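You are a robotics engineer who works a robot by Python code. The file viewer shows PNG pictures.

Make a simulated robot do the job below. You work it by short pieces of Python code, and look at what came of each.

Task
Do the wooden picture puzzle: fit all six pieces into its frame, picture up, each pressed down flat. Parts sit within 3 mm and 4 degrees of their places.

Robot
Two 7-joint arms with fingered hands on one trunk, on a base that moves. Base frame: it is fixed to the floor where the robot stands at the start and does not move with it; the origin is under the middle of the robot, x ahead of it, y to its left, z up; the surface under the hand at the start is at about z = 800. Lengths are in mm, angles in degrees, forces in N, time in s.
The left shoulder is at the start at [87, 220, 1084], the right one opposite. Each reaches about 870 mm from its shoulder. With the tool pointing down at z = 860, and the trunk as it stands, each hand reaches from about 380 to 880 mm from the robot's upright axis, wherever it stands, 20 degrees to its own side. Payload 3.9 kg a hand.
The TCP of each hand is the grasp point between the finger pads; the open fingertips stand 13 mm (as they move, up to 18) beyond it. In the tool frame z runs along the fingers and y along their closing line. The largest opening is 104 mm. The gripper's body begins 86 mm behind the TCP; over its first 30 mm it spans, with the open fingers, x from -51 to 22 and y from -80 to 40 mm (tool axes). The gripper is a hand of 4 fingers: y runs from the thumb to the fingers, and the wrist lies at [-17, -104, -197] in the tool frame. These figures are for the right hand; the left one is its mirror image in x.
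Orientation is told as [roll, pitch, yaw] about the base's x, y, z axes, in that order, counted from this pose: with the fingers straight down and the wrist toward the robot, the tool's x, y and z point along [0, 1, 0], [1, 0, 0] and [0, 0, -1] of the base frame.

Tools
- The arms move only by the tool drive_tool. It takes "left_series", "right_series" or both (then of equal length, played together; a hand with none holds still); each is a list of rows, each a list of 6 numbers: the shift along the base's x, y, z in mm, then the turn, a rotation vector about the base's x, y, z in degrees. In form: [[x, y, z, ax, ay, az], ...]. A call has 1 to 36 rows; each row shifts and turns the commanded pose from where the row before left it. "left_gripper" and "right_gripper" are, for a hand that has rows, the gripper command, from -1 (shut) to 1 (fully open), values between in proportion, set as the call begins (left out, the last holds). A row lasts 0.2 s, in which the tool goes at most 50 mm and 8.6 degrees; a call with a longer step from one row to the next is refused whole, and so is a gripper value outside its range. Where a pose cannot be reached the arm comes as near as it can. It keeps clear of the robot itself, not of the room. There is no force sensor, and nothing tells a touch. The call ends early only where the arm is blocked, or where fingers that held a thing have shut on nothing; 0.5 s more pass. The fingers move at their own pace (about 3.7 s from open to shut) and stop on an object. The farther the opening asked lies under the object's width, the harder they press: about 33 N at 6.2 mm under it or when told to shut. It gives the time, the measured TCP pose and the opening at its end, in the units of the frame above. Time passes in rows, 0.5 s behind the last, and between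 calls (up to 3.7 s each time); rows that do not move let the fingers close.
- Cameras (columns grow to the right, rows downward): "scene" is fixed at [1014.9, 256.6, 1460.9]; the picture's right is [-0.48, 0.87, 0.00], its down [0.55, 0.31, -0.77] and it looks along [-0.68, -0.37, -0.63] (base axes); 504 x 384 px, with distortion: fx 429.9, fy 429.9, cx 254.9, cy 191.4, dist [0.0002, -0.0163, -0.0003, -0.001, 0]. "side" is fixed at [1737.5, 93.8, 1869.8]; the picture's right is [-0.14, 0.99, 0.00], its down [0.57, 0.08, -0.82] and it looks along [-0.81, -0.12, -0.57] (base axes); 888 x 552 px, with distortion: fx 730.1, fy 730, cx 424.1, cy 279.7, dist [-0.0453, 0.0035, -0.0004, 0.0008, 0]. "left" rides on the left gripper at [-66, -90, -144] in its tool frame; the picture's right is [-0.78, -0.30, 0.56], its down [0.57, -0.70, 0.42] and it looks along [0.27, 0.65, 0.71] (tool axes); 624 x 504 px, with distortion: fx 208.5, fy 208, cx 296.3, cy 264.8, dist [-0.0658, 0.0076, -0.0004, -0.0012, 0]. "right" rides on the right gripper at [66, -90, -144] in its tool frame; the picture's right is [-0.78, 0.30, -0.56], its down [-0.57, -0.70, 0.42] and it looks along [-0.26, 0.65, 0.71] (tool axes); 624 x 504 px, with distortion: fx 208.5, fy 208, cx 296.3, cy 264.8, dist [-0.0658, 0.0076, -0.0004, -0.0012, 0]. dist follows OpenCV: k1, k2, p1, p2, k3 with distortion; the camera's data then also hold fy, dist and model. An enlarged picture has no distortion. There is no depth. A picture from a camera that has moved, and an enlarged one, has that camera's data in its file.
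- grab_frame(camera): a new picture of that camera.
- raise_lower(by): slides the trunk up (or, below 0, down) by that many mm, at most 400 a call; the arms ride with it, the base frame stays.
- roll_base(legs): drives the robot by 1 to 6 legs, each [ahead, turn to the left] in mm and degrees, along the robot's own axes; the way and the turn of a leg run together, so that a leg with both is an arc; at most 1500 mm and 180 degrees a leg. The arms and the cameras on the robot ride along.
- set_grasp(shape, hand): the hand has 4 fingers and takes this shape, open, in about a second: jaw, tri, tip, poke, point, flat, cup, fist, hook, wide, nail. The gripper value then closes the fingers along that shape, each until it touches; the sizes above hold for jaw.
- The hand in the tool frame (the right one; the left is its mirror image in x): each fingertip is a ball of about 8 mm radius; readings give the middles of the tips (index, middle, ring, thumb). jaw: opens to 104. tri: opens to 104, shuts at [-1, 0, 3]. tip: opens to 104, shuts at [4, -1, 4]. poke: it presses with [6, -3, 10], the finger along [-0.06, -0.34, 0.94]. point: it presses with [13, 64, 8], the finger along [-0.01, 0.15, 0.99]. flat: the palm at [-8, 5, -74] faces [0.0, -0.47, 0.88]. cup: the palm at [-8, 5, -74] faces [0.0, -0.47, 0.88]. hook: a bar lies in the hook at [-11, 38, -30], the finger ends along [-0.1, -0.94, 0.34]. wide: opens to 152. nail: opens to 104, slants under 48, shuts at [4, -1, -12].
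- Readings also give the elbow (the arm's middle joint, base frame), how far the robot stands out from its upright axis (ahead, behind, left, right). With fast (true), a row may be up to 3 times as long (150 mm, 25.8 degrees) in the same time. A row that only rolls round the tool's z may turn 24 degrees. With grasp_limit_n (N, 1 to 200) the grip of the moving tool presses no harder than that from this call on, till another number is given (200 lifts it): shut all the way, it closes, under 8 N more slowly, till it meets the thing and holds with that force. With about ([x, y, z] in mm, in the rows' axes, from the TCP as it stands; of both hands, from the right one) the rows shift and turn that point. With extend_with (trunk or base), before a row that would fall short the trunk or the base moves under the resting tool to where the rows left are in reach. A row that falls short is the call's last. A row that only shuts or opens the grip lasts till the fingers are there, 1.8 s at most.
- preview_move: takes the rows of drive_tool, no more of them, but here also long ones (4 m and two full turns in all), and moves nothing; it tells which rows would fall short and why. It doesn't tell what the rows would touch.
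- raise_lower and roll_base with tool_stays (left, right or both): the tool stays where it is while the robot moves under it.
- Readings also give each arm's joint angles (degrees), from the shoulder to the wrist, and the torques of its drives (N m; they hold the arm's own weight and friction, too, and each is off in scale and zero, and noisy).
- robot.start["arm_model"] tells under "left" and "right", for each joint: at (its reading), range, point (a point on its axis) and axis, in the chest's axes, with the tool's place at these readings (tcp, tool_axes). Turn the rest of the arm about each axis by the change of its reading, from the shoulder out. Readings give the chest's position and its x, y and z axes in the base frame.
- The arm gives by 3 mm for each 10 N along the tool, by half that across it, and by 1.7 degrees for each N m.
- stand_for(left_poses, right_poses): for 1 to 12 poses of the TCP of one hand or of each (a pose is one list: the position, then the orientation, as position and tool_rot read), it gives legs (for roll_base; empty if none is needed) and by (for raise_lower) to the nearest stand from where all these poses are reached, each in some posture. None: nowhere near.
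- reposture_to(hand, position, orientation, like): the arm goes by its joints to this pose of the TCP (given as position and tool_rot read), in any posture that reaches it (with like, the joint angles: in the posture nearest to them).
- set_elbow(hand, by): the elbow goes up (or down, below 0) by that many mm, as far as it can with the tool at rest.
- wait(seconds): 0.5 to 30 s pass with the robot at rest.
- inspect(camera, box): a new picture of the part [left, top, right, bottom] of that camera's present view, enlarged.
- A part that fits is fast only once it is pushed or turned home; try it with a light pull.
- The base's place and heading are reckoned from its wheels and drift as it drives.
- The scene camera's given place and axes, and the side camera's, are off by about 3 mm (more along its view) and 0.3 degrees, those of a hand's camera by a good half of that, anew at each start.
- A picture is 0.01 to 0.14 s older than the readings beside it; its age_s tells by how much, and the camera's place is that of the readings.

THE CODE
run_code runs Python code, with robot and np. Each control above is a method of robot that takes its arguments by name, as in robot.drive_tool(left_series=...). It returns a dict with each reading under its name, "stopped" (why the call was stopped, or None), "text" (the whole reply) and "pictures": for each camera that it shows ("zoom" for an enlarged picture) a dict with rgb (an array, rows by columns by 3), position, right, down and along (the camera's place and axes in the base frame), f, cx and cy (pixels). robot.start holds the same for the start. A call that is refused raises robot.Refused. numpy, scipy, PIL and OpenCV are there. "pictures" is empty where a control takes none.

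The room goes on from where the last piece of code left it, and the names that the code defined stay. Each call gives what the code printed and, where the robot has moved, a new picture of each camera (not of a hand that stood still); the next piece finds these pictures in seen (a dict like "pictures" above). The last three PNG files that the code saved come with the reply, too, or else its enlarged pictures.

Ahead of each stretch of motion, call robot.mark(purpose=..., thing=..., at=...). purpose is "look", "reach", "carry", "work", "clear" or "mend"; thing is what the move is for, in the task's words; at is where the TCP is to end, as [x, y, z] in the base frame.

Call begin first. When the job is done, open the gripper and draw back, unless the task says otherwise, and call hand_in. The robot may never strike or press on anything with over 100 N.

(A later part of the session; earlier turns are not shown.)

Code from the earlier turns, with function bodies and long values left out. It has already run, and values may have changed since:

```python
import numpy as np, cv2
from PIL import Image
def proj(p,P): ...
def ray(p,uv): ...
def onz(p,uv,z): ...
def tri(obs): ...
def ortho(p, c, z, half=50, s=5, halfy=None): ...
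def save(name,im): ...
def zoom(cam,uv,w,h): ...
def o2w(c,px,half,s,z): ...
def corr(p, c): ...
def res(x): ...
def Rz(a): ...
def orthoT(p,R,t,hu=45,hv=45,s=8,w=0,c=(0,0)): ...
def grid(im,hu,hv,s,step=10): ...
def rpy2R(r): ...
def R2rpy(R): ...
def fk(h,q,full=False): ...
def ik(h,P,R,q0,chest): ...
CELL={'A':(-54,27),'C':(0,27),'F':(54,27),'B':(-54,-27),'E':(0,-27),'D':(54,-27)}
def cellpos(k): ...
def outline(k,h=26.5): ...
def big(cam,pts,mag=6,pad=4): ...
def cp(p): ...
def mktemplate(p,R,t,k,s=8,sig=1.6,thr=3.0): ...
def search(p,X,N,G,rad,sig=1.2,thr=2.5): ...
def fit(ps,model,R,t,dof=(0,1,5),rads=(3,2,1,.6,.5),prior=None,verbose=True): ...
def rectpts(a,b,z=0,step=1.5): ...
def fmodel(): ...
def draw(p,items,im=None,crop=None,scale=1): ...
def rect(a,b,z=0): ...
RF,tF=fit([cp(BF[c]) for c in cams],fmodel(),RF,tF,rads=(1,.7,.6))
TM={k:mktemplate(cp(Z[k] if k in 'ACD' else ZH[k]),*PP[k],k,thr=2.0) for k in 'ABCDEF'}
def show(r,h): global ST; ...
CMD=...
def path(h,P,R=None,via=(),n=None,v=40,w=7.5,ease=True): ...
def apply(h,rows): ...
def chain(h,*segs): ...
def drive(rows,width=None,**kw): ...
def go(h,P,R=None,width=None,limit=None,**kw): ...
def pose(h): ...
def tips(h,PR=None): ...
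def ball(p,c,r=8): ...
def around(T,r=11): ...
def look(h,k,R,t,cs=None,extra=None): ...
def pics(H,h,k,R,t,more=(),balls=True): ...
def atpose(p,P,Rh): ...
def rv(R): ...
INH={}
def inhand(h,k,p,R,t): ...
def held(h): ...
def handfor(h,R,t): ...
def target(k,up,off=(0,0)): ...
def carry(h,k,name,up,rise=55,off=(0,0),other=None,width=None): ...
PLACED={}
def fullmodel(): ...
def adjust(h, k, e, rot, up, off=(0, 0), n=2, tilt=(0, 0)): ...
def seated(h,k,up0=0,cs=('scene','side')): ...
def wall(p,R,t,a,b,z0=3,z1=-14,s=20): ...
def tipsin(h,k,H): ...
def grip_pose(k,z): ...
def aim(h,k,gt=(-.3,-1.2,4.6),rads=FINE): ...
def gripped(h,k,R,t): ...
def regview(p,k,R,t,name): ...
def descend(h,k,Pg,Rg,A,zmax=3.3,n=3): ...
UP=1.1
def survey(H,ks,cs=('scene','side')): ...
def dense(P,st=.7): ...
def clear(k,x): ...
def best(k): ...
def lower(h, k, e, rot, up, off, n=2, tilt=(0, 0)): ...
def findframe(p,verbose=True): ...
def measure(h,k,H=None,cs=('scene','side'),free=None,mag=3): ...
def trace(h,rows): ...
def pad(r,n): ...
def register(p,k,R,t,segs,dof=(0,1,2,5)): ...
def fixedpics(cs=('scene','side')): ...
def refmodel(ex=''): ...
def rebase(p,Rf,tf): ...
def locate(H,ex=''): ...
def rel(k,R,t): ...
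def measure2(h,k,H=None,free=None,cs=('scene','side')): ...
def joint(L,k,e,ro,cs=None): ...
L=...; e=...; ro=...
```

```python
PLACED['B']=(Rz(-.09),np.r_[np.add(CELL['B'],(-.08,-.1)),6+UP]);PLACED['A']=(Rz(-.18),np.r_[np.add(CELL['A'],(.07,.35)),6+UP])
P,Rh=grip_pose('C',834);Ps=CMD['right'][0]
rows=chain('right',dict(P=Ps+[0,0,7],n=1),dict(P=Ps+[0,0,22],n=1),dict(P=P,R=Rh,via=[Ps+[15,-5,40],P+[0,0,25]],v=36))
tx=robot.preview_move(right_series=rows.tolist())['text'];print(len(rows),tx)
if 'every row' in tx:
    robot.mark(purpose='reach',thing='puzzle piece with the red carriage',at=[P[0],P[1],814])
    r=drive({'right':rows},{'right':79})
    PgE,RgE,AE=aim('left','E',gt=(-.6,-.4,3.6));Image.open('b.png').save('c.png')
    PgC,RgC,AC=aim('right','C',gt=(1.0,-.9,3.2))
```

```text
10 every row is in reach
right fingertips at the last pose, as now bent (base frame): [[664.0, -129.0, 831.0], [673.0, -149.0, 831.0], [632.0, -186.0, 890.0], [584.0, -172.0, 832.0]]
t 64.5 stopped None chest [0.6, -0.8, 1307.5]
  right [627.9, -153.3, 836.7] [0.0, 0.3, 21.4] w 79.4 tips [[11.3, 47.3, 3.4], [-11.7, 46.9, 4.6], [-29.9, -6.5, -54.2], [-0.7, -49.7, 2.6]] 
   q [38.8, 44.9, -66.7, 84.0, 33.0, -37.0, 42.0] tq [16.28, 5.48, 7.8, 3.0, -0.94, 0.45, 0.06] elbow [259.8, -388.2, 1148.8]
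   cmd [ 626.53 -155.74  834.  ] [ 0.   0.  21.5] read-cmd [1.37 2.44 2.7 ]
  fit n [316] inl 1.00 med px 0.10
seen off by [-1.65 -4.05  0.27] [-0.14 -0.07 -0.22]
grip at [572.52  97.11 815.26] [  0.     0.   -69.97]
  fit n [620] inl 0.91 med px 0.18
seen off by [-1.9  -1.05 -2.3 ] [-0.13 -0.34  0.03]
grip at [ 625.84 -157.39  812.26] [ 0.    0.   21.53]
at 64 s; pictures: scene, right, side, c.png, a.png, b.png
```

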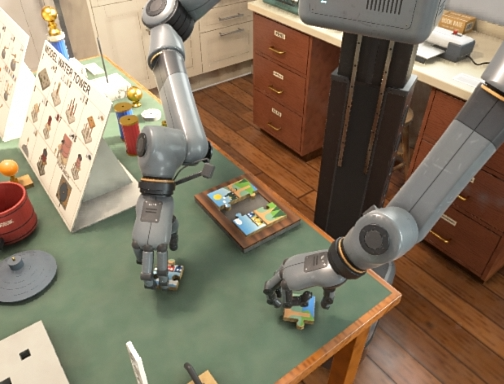

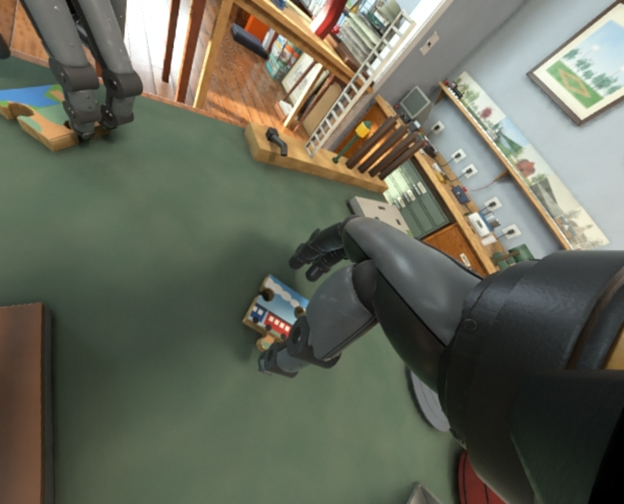

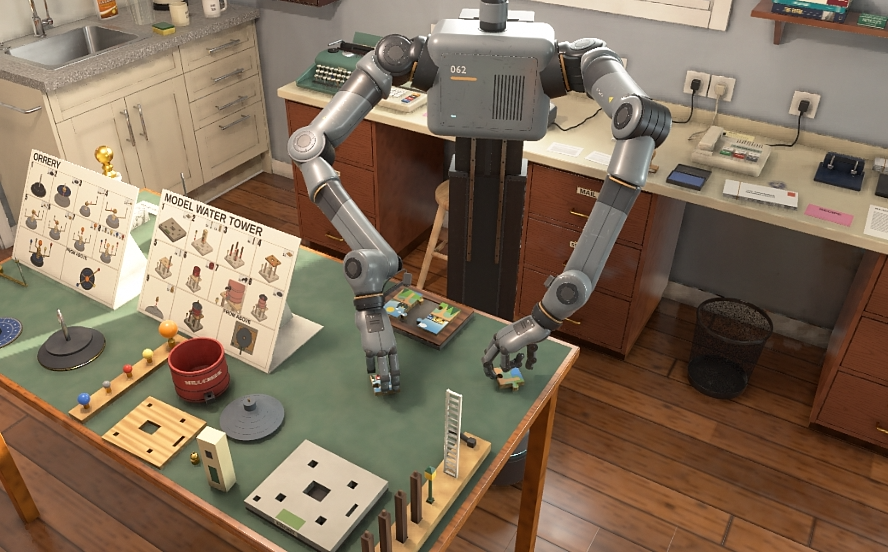

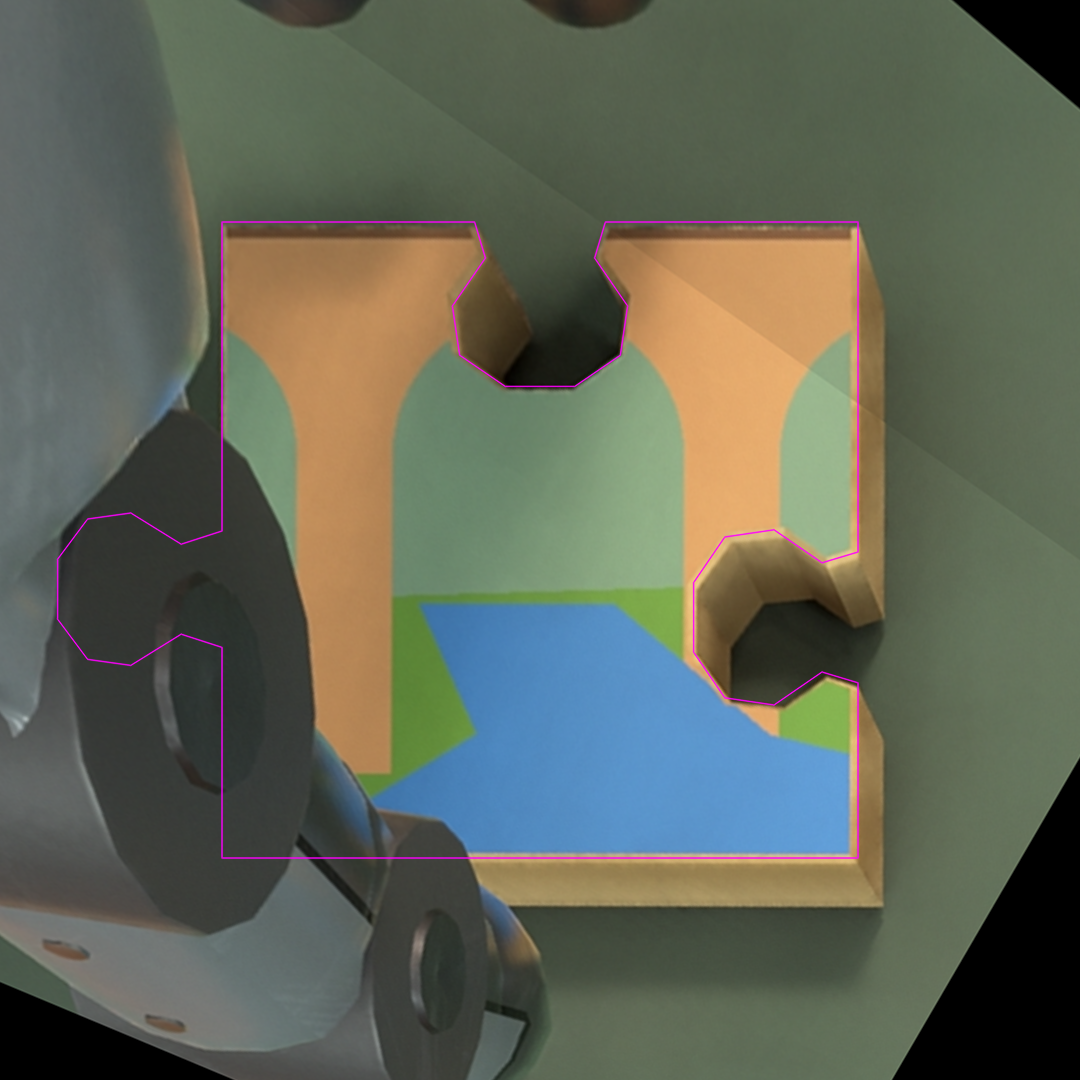

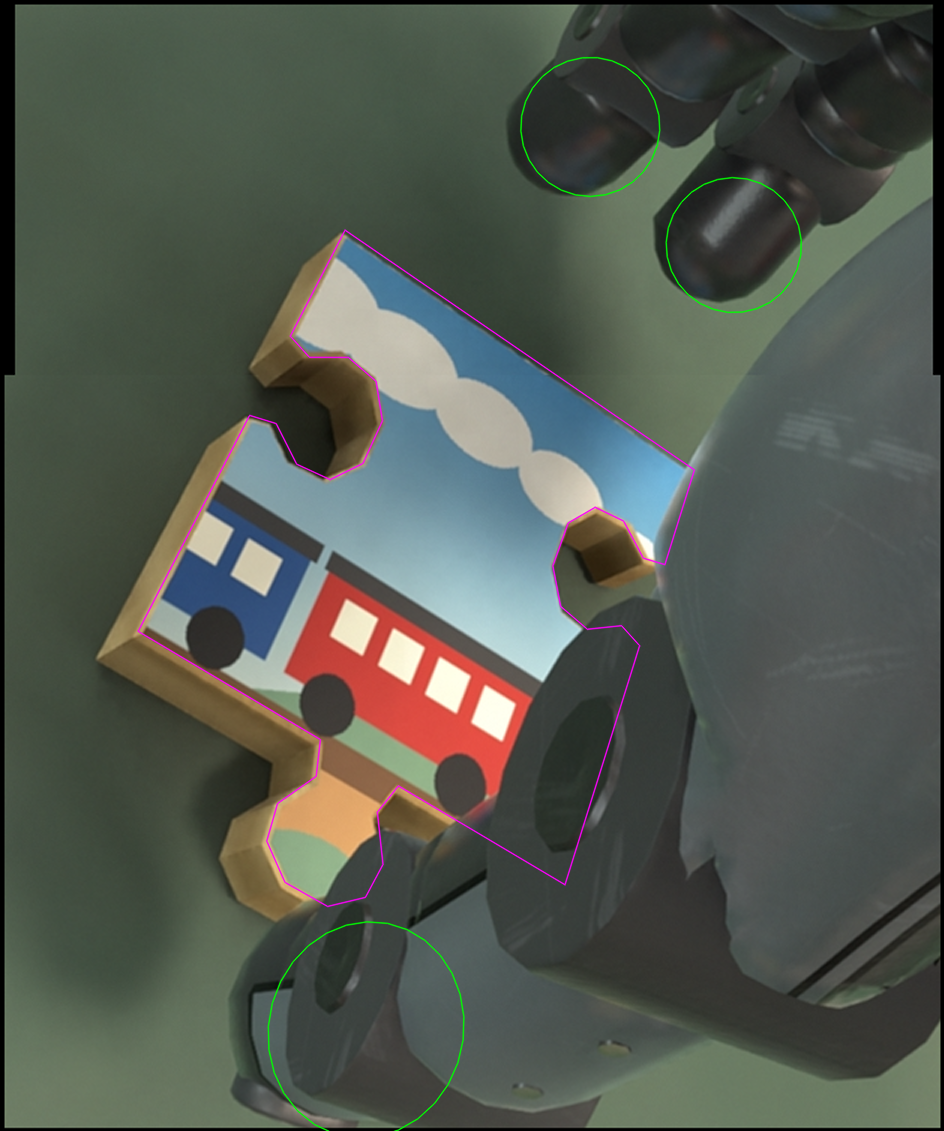

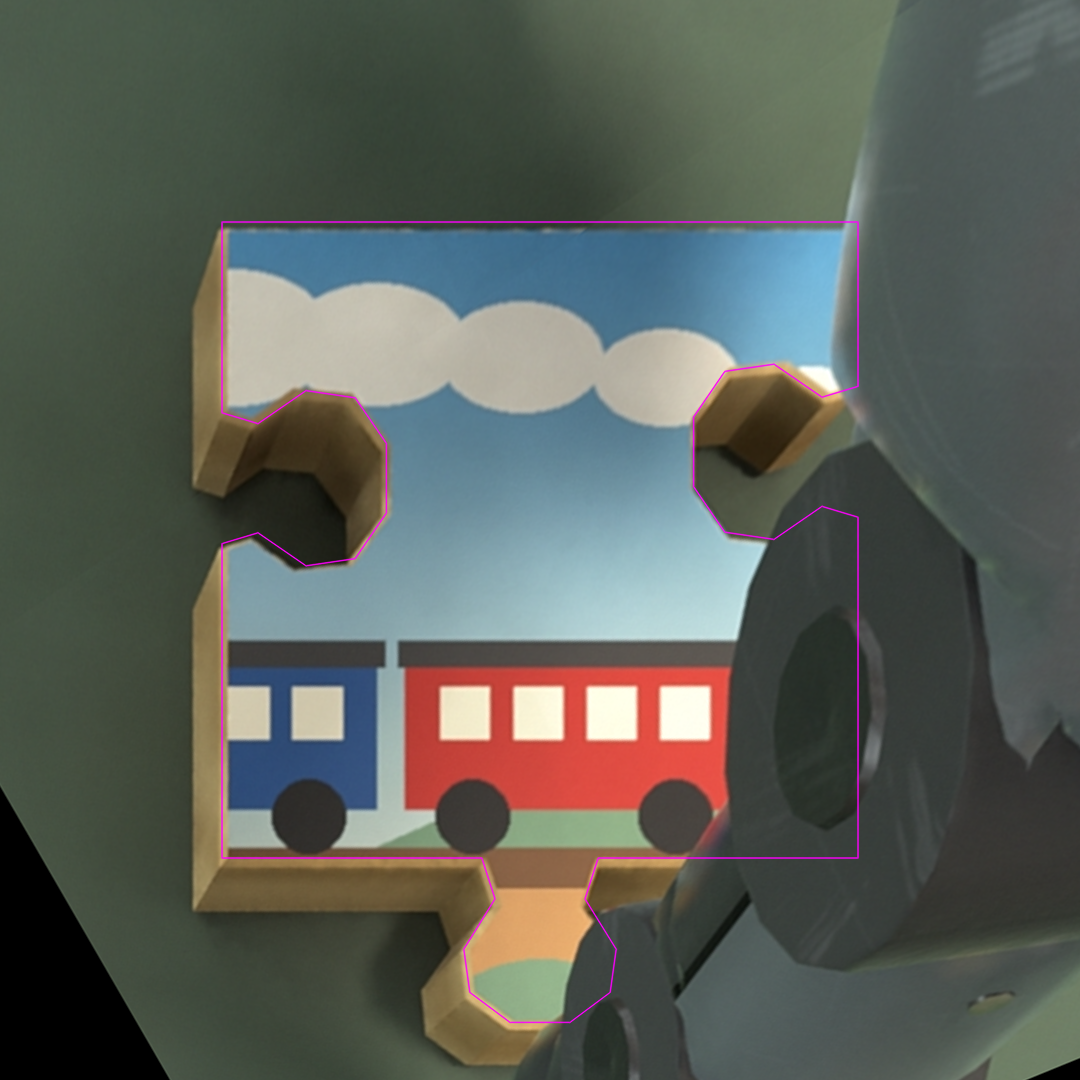

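```python
TM['C']['X']=TM['C']['X']+[-.1,.33,0];TM['E']['X']=TM['E']['X']+[.12,0,0]
robot.mark(purpose='reach',thing='puzzle pieces with the red carriage (right hand) and the river (left hand)',at=PgC.round(1).tolist())
r=drive({'left':path('left',PgE,RgE,n=3),'right':path('right',PgC,RgC,n=3)})
gripped('left','E',*AE[1:]);gripped('right','C',*AC[1:])
if INH['left'][1][2]<4.4 and INH['right'][1][2]<4.3:
    r=drive({h:np.zeros((1,6)) for h in CMD},{h:0 for h in CMD},grasp_limit_n=8)
    gripped('left','E',*held('left'));Image.open('a.png').save('b.png');gripped('right','C',*held('right'))
```

```text
t 65.4 stopped None chest [0.8, -0.6, 1307.9]
  left [571.6, 99.0, 815.7] [-0.2, 0.1, -69.6] w 67.3 tips [[-10.7, 40.5, 3.6], [11.8, 40.4, 3.9], [29.5, -6.5, -53.5], [-0.2, -40.8, 2.8]] 
   q [82.1, 36.7, -136.8, 78.4, 49.5, 16.5, 40.7] tq [15.3, 5.84, 5.15, -1.73, -0.12, 0.55, 0.08] elbow [365.2, 306.3, 1288.6]
  right [625.2, -156.3, 813.3] [-0.1, 0.1, 21.5] w 79.4 tips [[11.3, 47.3, 3.4], [-11.5, 48.2, 4.5], [-29.9, -6.5, -54.2], [-0.7, -49.7, 2.6]] 
   q [38.1, 43.3, -68.2, 80.4, 31.3, -33.8, 42.8] tq [15.29, 5.95, 7.79, 3.32, -0.91, 0.45, 0.07] elbow [257.3, -379.7, 1140.5]
   cmd [572.52  97.11 815.26] [  0.     0.   -69.97] read-cmd [-0.92  1.89  0.44]
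   cmd [ 625.84 -157.39  812.26] [ 0.    0.   21.53] read-cmd [-0.64  1.09  1.04]
  fit n [193] inl 0.99 med px 0.13
  in hand [ 0.61 -1.1   3.58] tilt [-0.07  0.18] tips in piece [[11.2, 41.6, -0.1], [-11.3, 41.5, -0.5], [0.9, -39.7, 0.9]]
  fit n [566] inl 0.90 med px 0.21
  in hand [1.26 7.17 2.22] tilt [0.01 0.11] tips in piece [[-10.1, 40.1, -1.3], [12.7, 41.0, -2.4], [2.0, -56.9, -0.3]]
t 67.3 stopped None chest [0.9, -0.7, 1307.9]
  left [571.7, 98.9, 815.8] [-0.1, 0.1, -69.6] w 48.3 tips [[-10.5, 30.3, 4.0], [11.2, 30.0, 4.3], [30.2, -7.2, -60.0], [-0.2, -35.6, 3.6]] 
   q [82.1, 36.8, -136.7, 78.4, 49.5, 16.5, 40.6] tq [15.76, 5.77, 4.69, -1.66, -0.11, 0.61, 0.1] elbow [365.5, 310.1, 1291.5]
  right [625.2, -156.6, 813.2] [-0.1, 0.2, 21.5] w 62.1 tips [[10.2, 38.2, 4.0], [-10.6, 38.8, 4.8], [-29.7, -7.6, -62.3], [0.2, -39.8, 3.4]] 
   q [38.1, 43.3, -68.2, 80.4, 31.3, -33.9, 42.8] tq [15.49, 5.23, 7.6, 3.2, -0.83, 0.54, 0.04] elbow [257.3, -379.7, 1140.5]
   cmd [572.52  97.11 815.26] [  0.     0.   -69.97] read-cmd [-0.82  1.79  0.54]
   cmd [ 625.84 -157.39  812.26] [ 0.    0.   21.53] read-cmd [-0.64  0.79  0.94]
  fit n [192] inl 0.99 med px 0.11
  in hand [ 1.03 -0.89  3.19] tilt [0.95 0.47] tips in piece [[12.0, 31.0, -1.3], [-9.7, 31.0, -1.2], [0.7, -34.7, -0.1]]
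  fit n [545] inl 0.90 med px 0.21
  in hand [1.02 5.75 2.02] tilt [-0.37  0.39] tips in piece [[-8.8, 32.5, -2.3], [12.0, 32.9, -2.9], [0.3, -45.6, -1.1]]
at 67 s; pictures: scene, right, left, side, b.png, a.png
```

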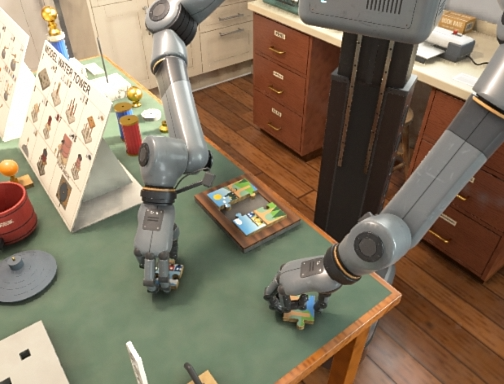

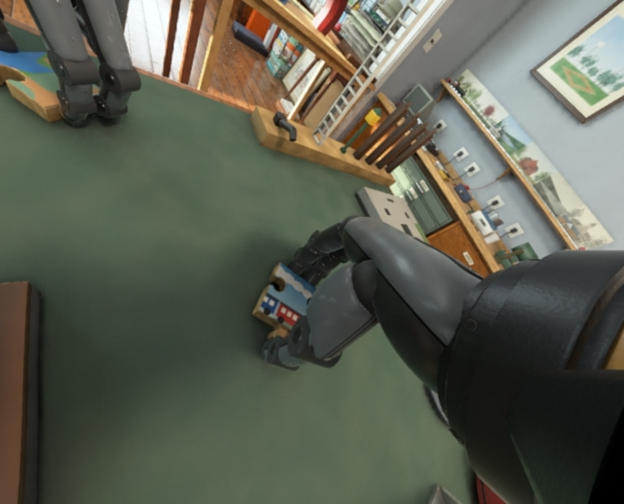

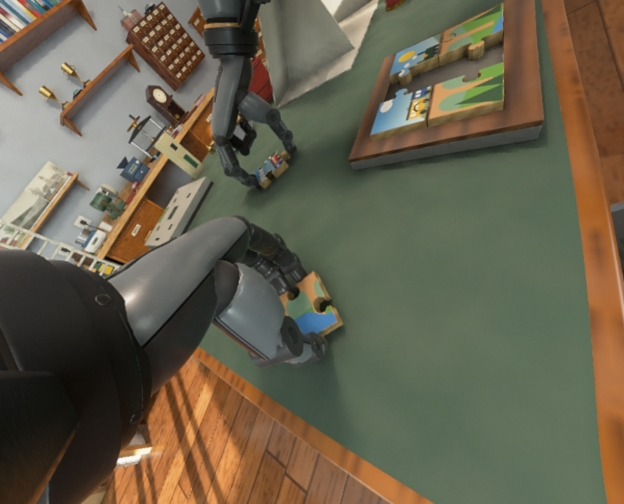

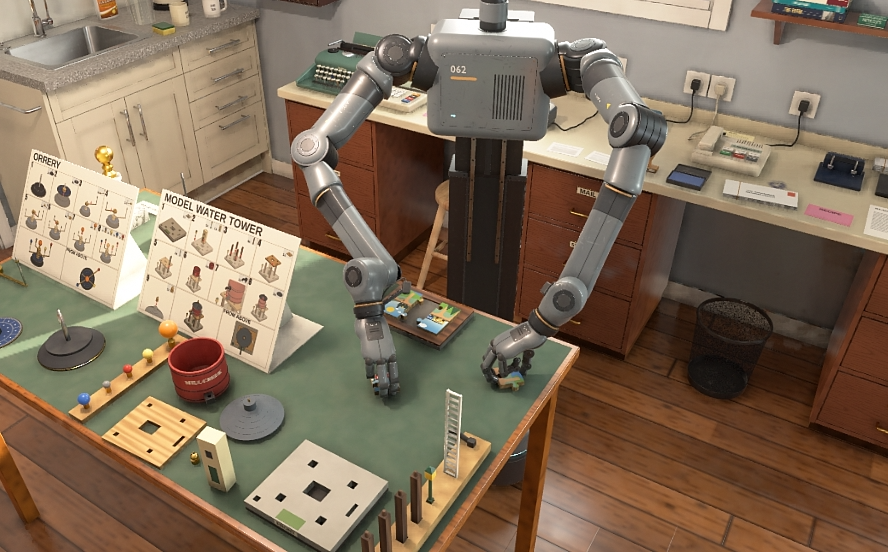

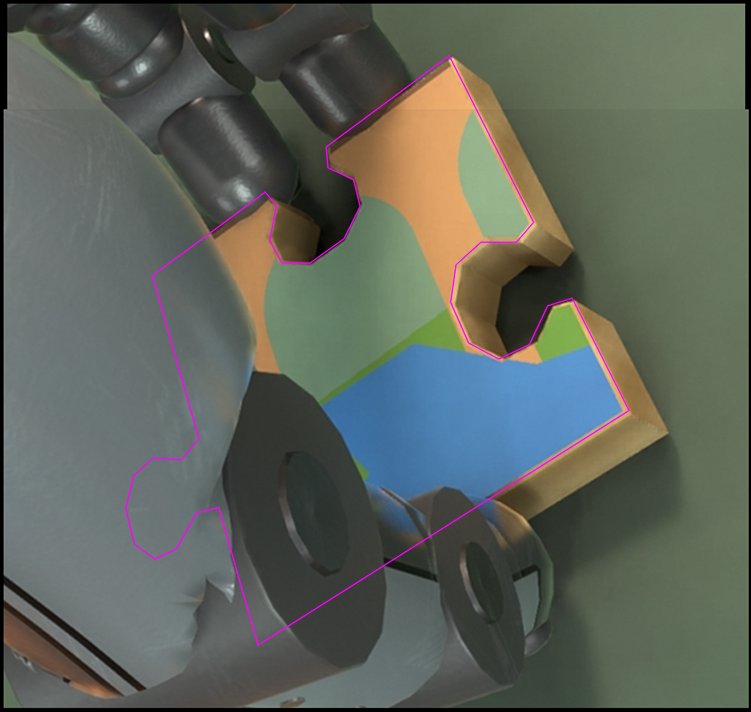

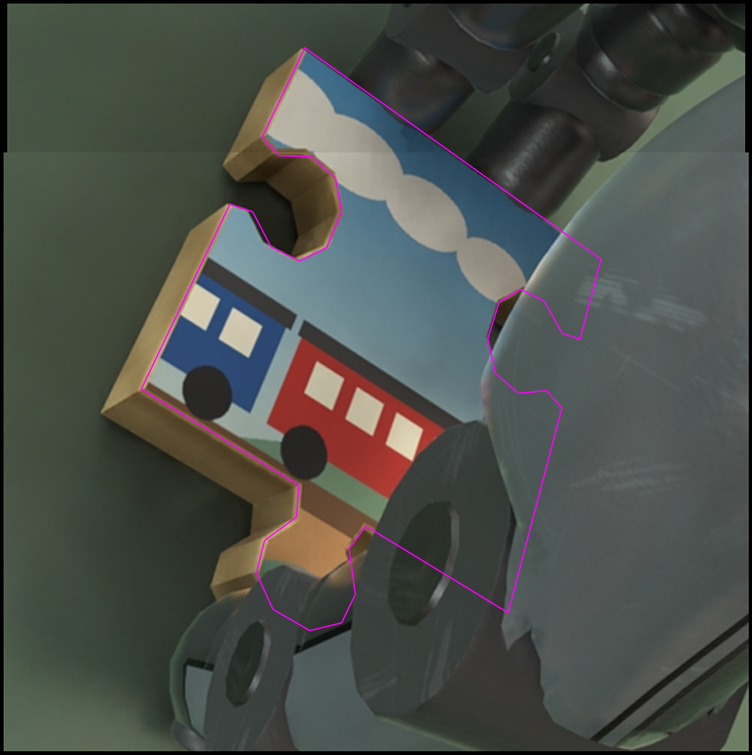

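```python
r=carry('right','C','puzzle piece with the red carriage',16,rise=60,off=(1.4,-1.7))
if r and not r['stopped']:
    H,L,e,ro=measure2('right','C');e,ro=joint(L,'C',e,ro);xb=best('C')
```

```text
11 every row is in reach
right fingertips at the last pose, as now bent (base frame): [[448.0, -134.0, 837.0], [440.0, -153.0, 837.0], [391.0, -150.0, 904.0], [374.0, -109.0, 839.0]]
t 70.0 stopped None chest [-0.3, 0.0, 1306.1]
  right [412.3, -125.7, 841.6] [-0.2, 0.6, -25.9] w 62.1 tips [[10.2, 38.2, 4.0], [-10.6, 38.8, 4.8], [-30.1, -4.0, -64.8], [0.2, -39.8, 3.4]] 
   q [10.3, 41.1, -65.8, 116.5, -11.1, -86.9, 99.0] tq [8.33, 2.15, 4.71, 6.64, -1.27, -0.11, -0.01] elbow [134.4, -390.8, 1077.6]
   cmd [ 409.12 -126.46  840.33] [ -0.37   0.38 -25.76] read-cmd [3.18 0.76 1.27]
  fit n [1428] inl 0.98 med px 0.08
   right puzzle seen off by [-2.94 -0.21 -1.12] [-0.31  0.    0.02]
  fit n [535] inl 0.99 med px 0.12
  in hand [1.13 5.77 2.02] tilt [-0.68  0.12] tips in piece [[-8.6, 32.5, -2.4], [12.2, 32.9, -2.8], [0.4, -45.6, -1.0]]
 hand cam only [-0.02  0.95 17.06] [-0.01  0.96  0.05]
    F [1.21 0.39 1.1 ] [ 0.    0.   -0.44] was [0.78 0.1 ] -0.07
    D [0.28 0.32 1.1 ] [0.   0.   0.37] was [0.28 0.32] 0.4
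    B [-0.08 -0.1   1.1 ] [ 0.   0.  -0.1] was [-0.08 -0.1 ] -0.09
    A [0.07 0.34 1.1 ] [ 0.    0.   -0.14] was [0.07 0.35] -0.18
  fit n [680] inl 0.99 med px 0.12
  scene [-0.07  0.87 17.06]
  fit n [494] inl 0.92 med px 0.13
  side [-0.07  0.85 17.06]
  fit n [536, 682, 497] inl 0.97 med px 0.13
 JOINT [-0.07  0.91 17.12] [0.01 0.97 0.01] {'wall': np.float64(0.1710103287971947), 'F': -0.7433163226215861, 'A': -0.11217148481247566}
best [ 0.4  0.2 -0.2] {'wall': np.float64(0.787659184565122), 'F': 0.16647088138133093, 'A': 0.16592344039931303}
at 70 s; pictures: scene, right, side, a.png, b.png
```

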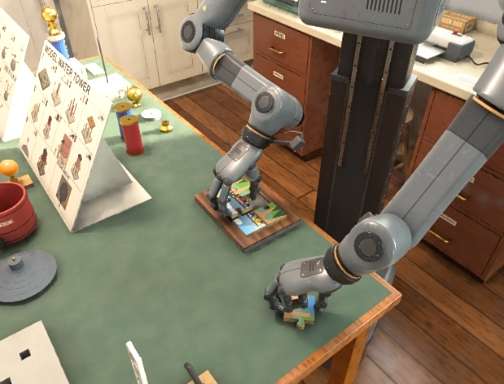

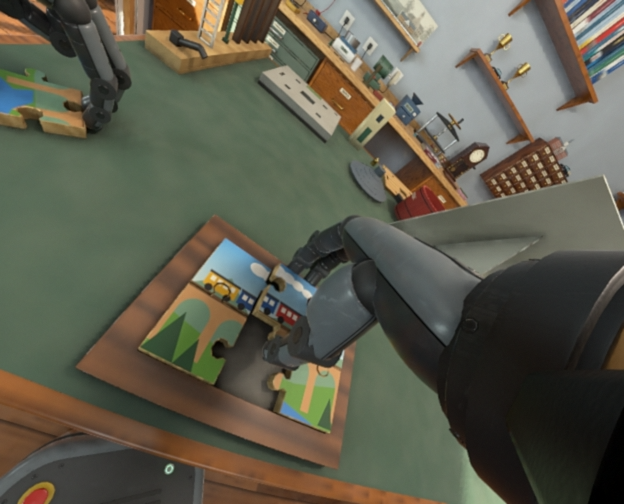

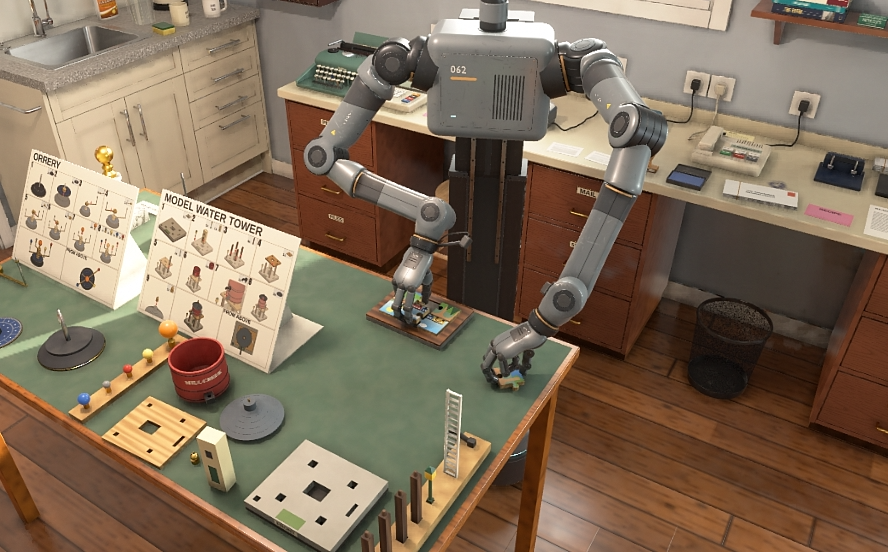

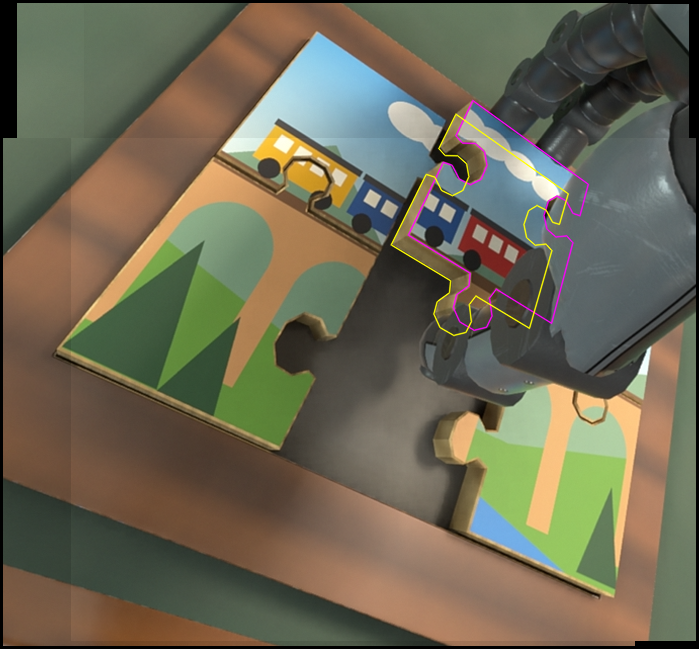

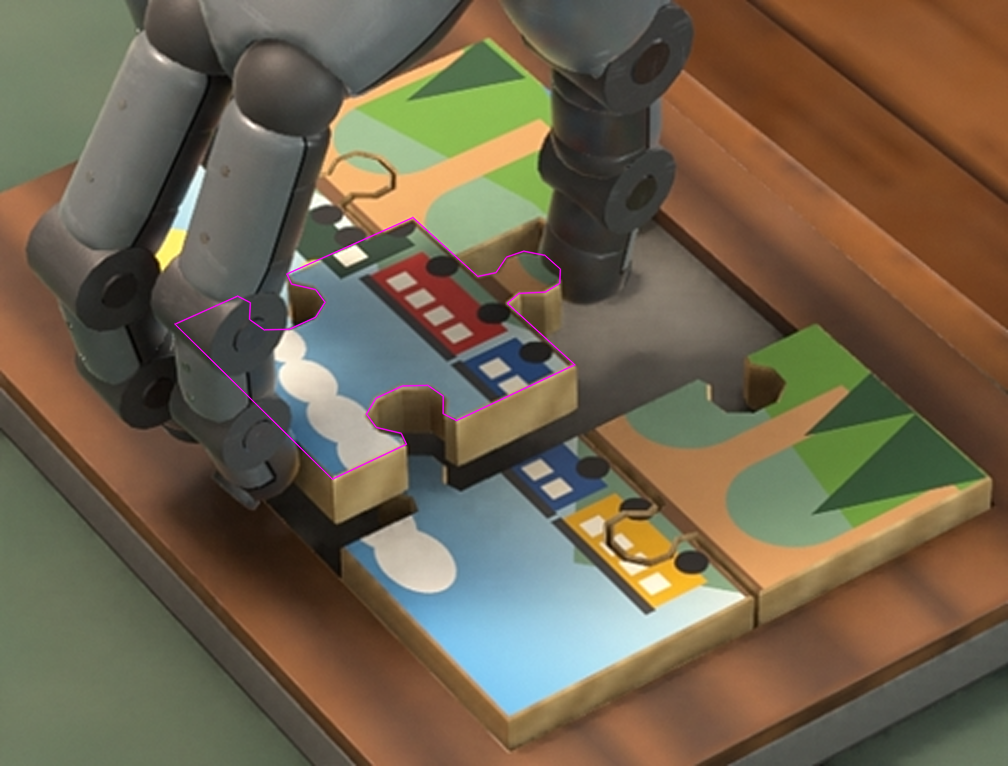

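```python
r=adjust('right','C',e,ro-[0,0,-.15],13.6,off=(.4,.2),n=2)
H,L,e,ro=measure2('right','C');e,ro=joint(L,'C',e,ro)
```

```text
t 70.8 stopped None chest [-0.5, -0.8, 1306.3]
  right [408.1, -125.0, 836.4] [-1.2, 0.7, -25.9] w 62.1 tips [[10.2, 38.2, 4.0], [-10.6, 38.8, 4.8], [-30.1, -4.0, -64.8], [0.2, -39.8, 3.4]] 
   q [10.5, 40.5, -66.2, 115.8, -11.0, -87.6, 98.5] tq [8.42, 1.29, 4.53, 6.36, -1.29, -0.03, 0.01] elbow [135.5, -388.2, 1071.5]
   cmd [ 408.3  -126.54  836.83] [ -1.34   0.38 -25.93] read-cmd [-0.2   1.54 -0.43]
  fit n [1405] inl 0.98 med px 0.08
   right puzzle seen off by [-1.18  0.17 -1.52] [-0.27 -0.23 -0.2 ]
  fit n [539] inl 0.98 med px 0.13
  in hand [1.13 5.8  2.08] tilt [0.28 0.15] tips in piece [[-8.6, 32.5, -2.4], [12.2, 32.8, -2.8], [0.4, -45.6, -0.9]]
 hand cam only [ 1.37 -1.09 13.8 ] [-0.17 -0.14  0.15]
    F [1.42 0.54 1.1 ] [ 0.    0.   -0.46] was [0.78 0.1 ] -0.07
    D [0.28 0.32 1.1 ] [0.   0.   0.37] was [0.28 0.32] 0.4
    B [-0.08 -0.1   1.1 ] [ 0.   0.  -0.1] was [-0.08 -0.1 ] -0.09
    A [0.07 0.34 1.1 ] [ 0.    0.   -0.16] was [0.07 0.35] -0.18
  fit n [685] inl 0.99 med px 0.11
  scene [ 1.55 -1.44 13.8 ]
  fit n [473] inl 0.96 med px 0.13
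  side [ 1.45 -1.52 13.8 ]
  fit n [540, 684, 469] inl 0.98 med px 0.13
 JOINT [ 1.28 -1.26 14.06] [-0.24 -0.16  0.1 ] {'wall': np.float64(2.2907616300924616), 'F': -0.5648493497693647, 'A': -1.563735435469329}
at 71 s; pictures: scene, right, side, a.png, b.png
```

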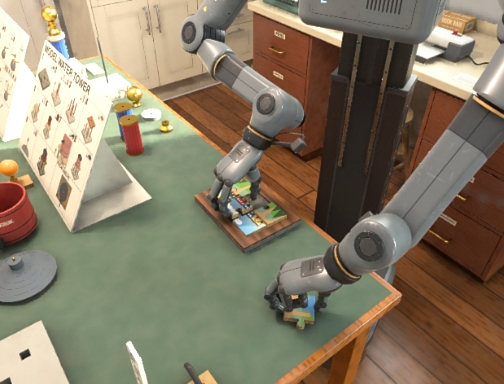

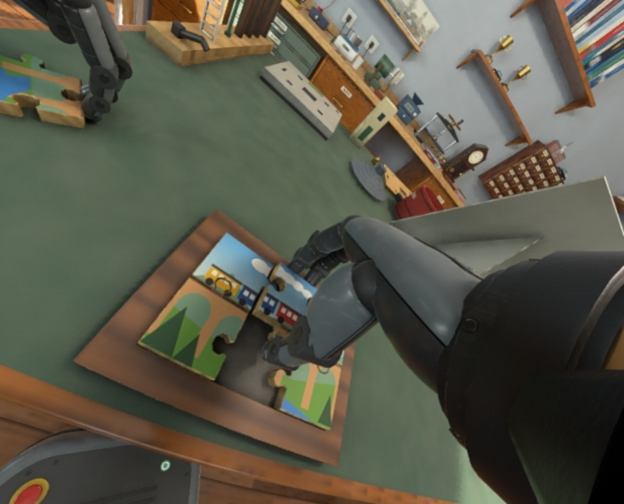

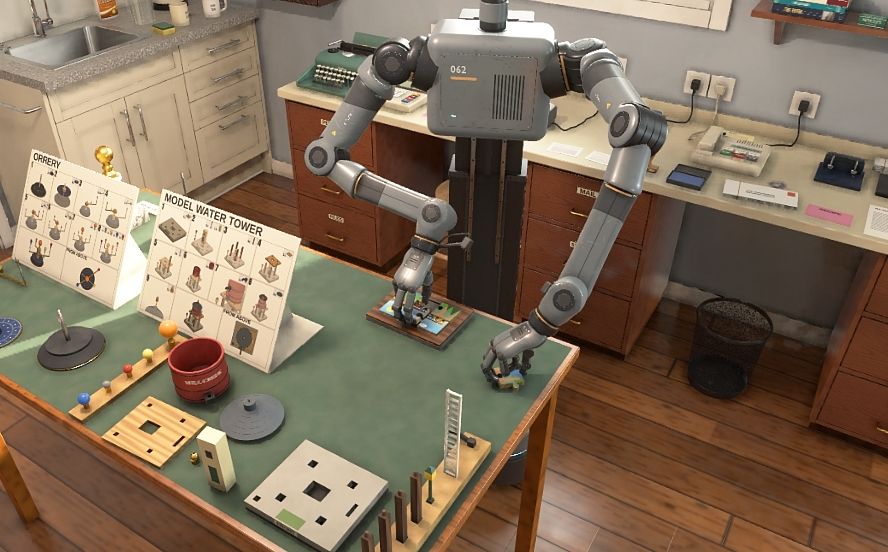

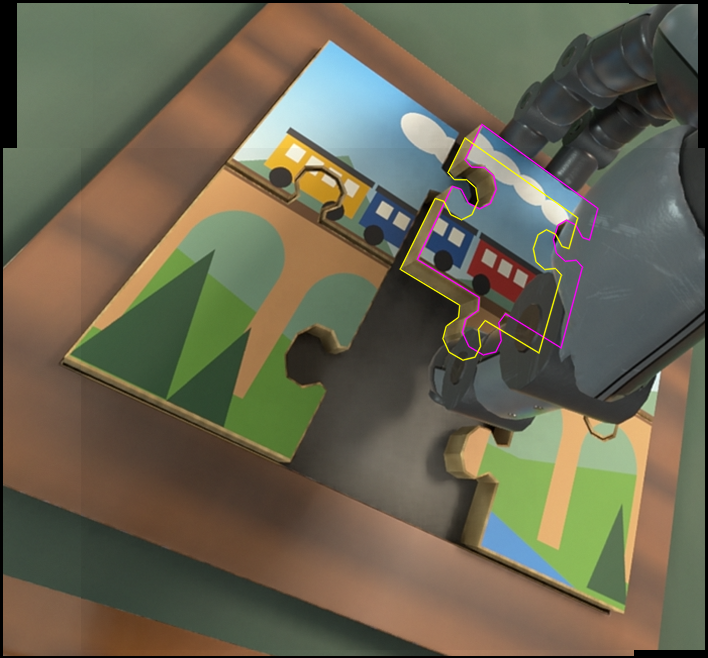

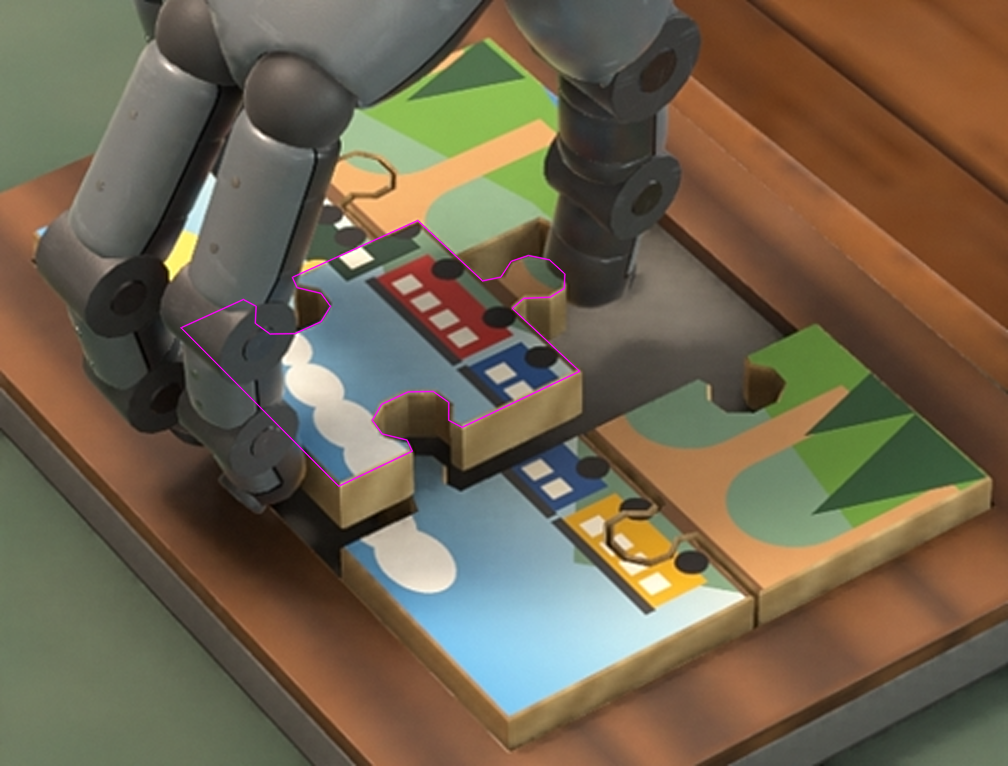

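```python
r=go('right',CMD['right'][0]+RF@[-.7,1.15,-.6],n=1)
H,L,e,ro=measure2('right','C');e,ro=joint(L,'C',e,ro)
```

```text
t 71.2 stopped None chest [-0.3, -0.9, 1306.3]
  right [410.1, -125.6, 837.5] [-1.2, 0.7, -25.9] w 62.1 tips [[10.2, 38.2, 4.0], [-10.6, 38.8, 4.8], [-30.1, -4.0, -64.8], [0.2, -39.8, 3.4]] 
   q [10.5, 40.5, -66.1, 115.5, -10.9, -87.4, 98.6] tq [7.55, 1.32, 4.45, 6.51, -1.42, -0.07, 0.06] elbow [136.9, -389.3, 1078.9]
   cmd [ 409.64 -126.4   836.23] [ -1.34   0.38 -25.93] read-cmd [0.46 0.8  1.27]
  fit n [1416] inl 0.98 med px 0.08
   right puzzle seen off by [-0.7   1.23 -0.77] [-0.27 -0.23 -0.2 ]
  fit n [535] inl 0.99 med px 0.13
  in hand [1.09 5.85 2.12] tilt [0.27 0.18] tips in piece [[-8.7, 32.4, -2.4], [12.2, 32.8, -2.8], [0.3, -45.7, -0.8]]
 hand cam only [ 1.86  0.11 12.4 ] [-0.14 -0.13  0.14]
    F [ 0.36 -0.13  1.1 ] [ 0.    0.   -0.06] was [0.78 0.1 ] -0.07
    D [0.28 0.32 1.1 ] [0.   0.   0.37] was [0.28 0.32] 0.4
    B [-0.08 -0.1   1.1 ] [ 0.   0.  -0.1] was [-0.08 -0.1 ] -0.09
    A [0.07 0.34 1.1 ] [ 0.    0.   -0.14] was [0.07 0.35] -0.18
  fit n [687] inl 0.99 med px 0.11
  scene [ 1.91 -0.1  12.4 ]
  fit n [477] inl 0.96 med px 0.12
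  side [ 1.85 -0.2  12.4 ]
  fit n [535, 686, 475] inl 0.98 med px 0.12
 JOINT [ 1.77  0.   12.56] [-0.19 -0.14  0.09] {'wall': np.float64(1.0342454328869621), 'F': -0.06693668886113946, 'A': -0.7497517490866646}
at 71 s; pictures: scene, side, a.png, b.png
```

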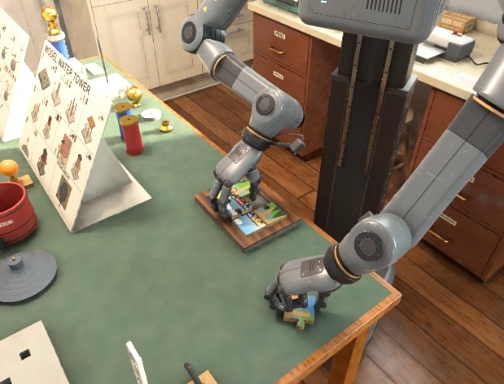

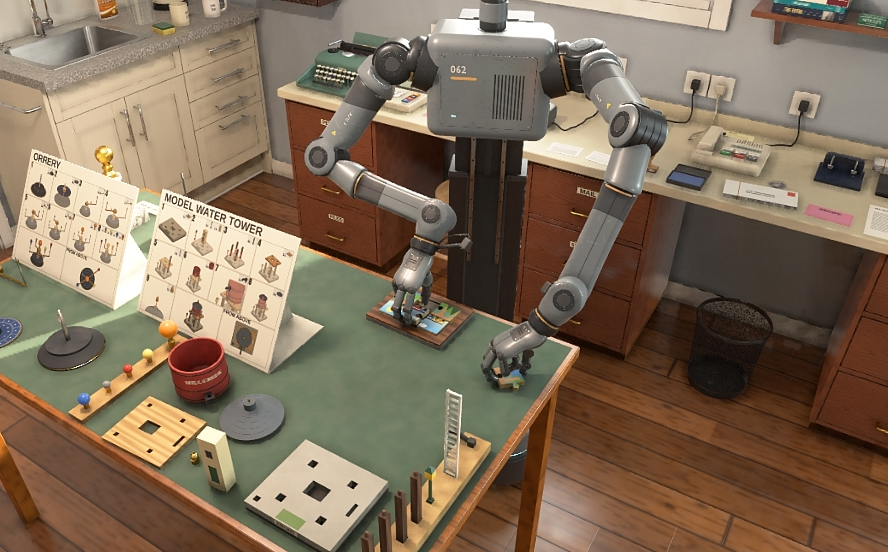

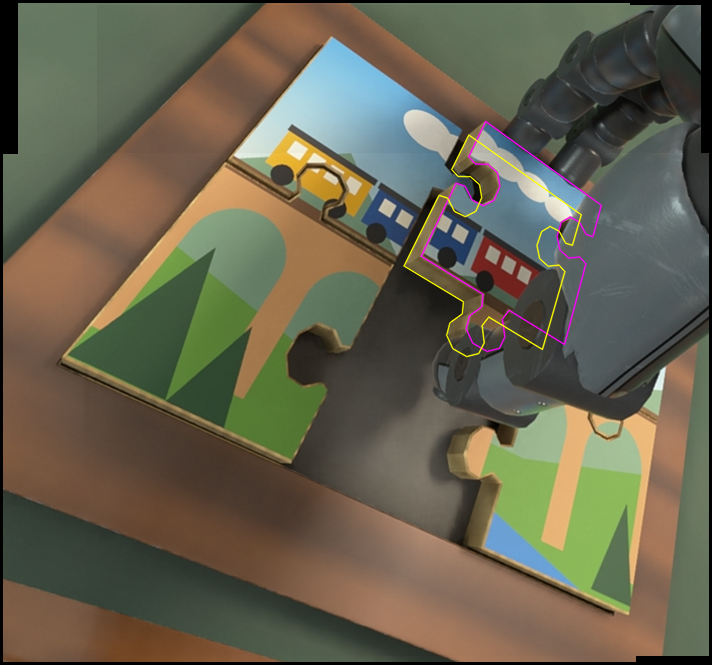

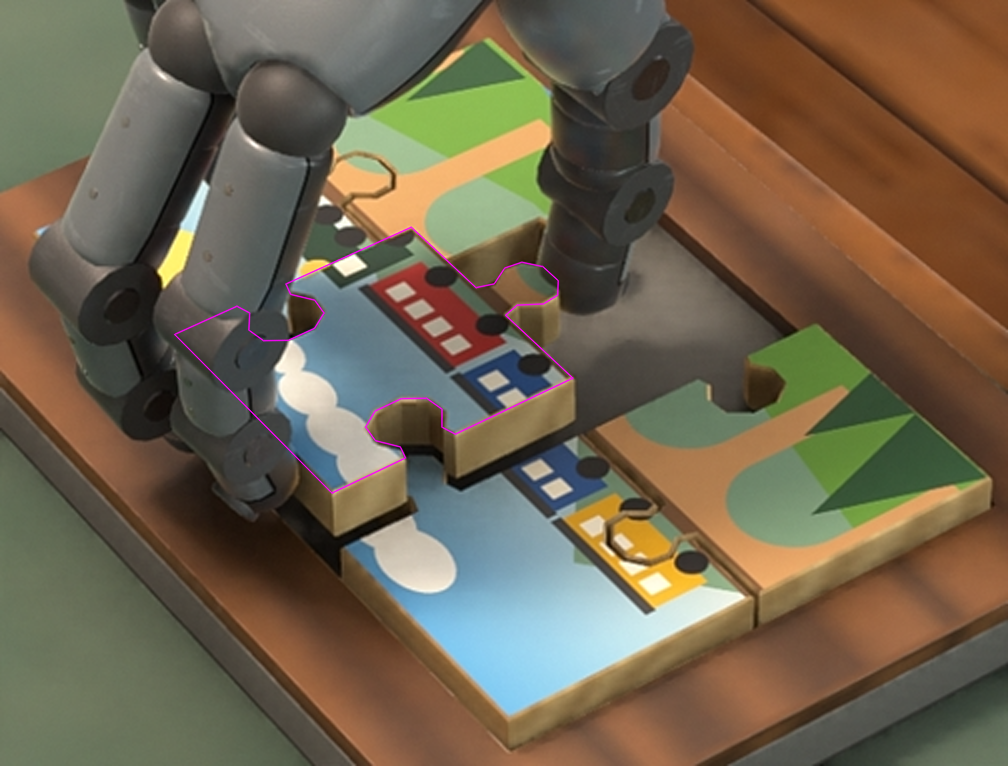

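```python
r=go('right',CMD['right'][0]+RF@[-1.1,.1,0.1],n=1)
H,L,e,ro=measure2('right','C');e,ro=joint(L,'C',e,ro)
```

```text
t 71.6 stopped None chest [-0.3, -0.7, 1306.3]
  right [411.6, -125.0, 837.8] [-1.2, 0.7, -25.9] w 62.1 tips [[10.2, 38.2, 4.0], [-10.6, 38.8, 4.8], [-30.1, -4.0, -64.8], [0.2, -39.8, 3.4]] 
   q [10.6, 40.3, -66.1, 115.5, -10.9, -87.5, 98.5] tq [8.35, 1.4, 4.6, 6.21, -1.29, -0.18, -0.01] elbow [138.6, -386.7, 1071.2]
   cmd [ 410.2  -125.44  836.33] [ -1.34   0.38 -25.93] read-cmd [1.4  0.44 1.47]
  fit n [1415] inl 0.98 med px 0.09
   right puzzle seen off by [-0.55  0.62 -1.53] [-0.3  -0.21 -0.22]
  fit n [537] inl 0.99 med px 0.12
  in hand [1.07 5.87 2.15] tilt [0.31 0.21] tips in piece [[-8.7, 32.4, -2.3], [12.1, 32.8, -2.8], [0.3, -45.7, -0.8]]
 hand cam only [ 0.31 -0.17 13.23] [-0.1  -0.13  0.15]
    F [1.15 0.26 1.1 ] [0.   0.   0.17] was [0.78 0.1 ] -0.07
    D [0.28 0.32 1.1 ] [0.   0.   0.37] was [0.28 0.32] 0.4
    B [-0.08 -0.1   1.1 ] [ 0.    0.   -0.09] was [-0.08 -0.1 ] -0.09
    A [0.07 0.34 1.1 ] [ 0.    0.   -0.15] was [0.07 0.35] -0.18
  fit n [682] inl 1.00 med px 0.11
  scene [ 0.35 -0.41 13.23]
  fit n [476] inl 0.95 med px 0.11
  side [ 0.31 -0.48 13.23]
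  fit n [538, 685, 473] inl 0.98 med px 0.12
 JOINT [ 0.21 -0.29 13.41] [-0.18 -0.11  0.09] {'wall': np.float64(1.3269198092869345), 'F': -0.2787174851988921, 'A': -0.18041077582199422}
at 72 s; pictures: scene, side, a.png, b.png
```

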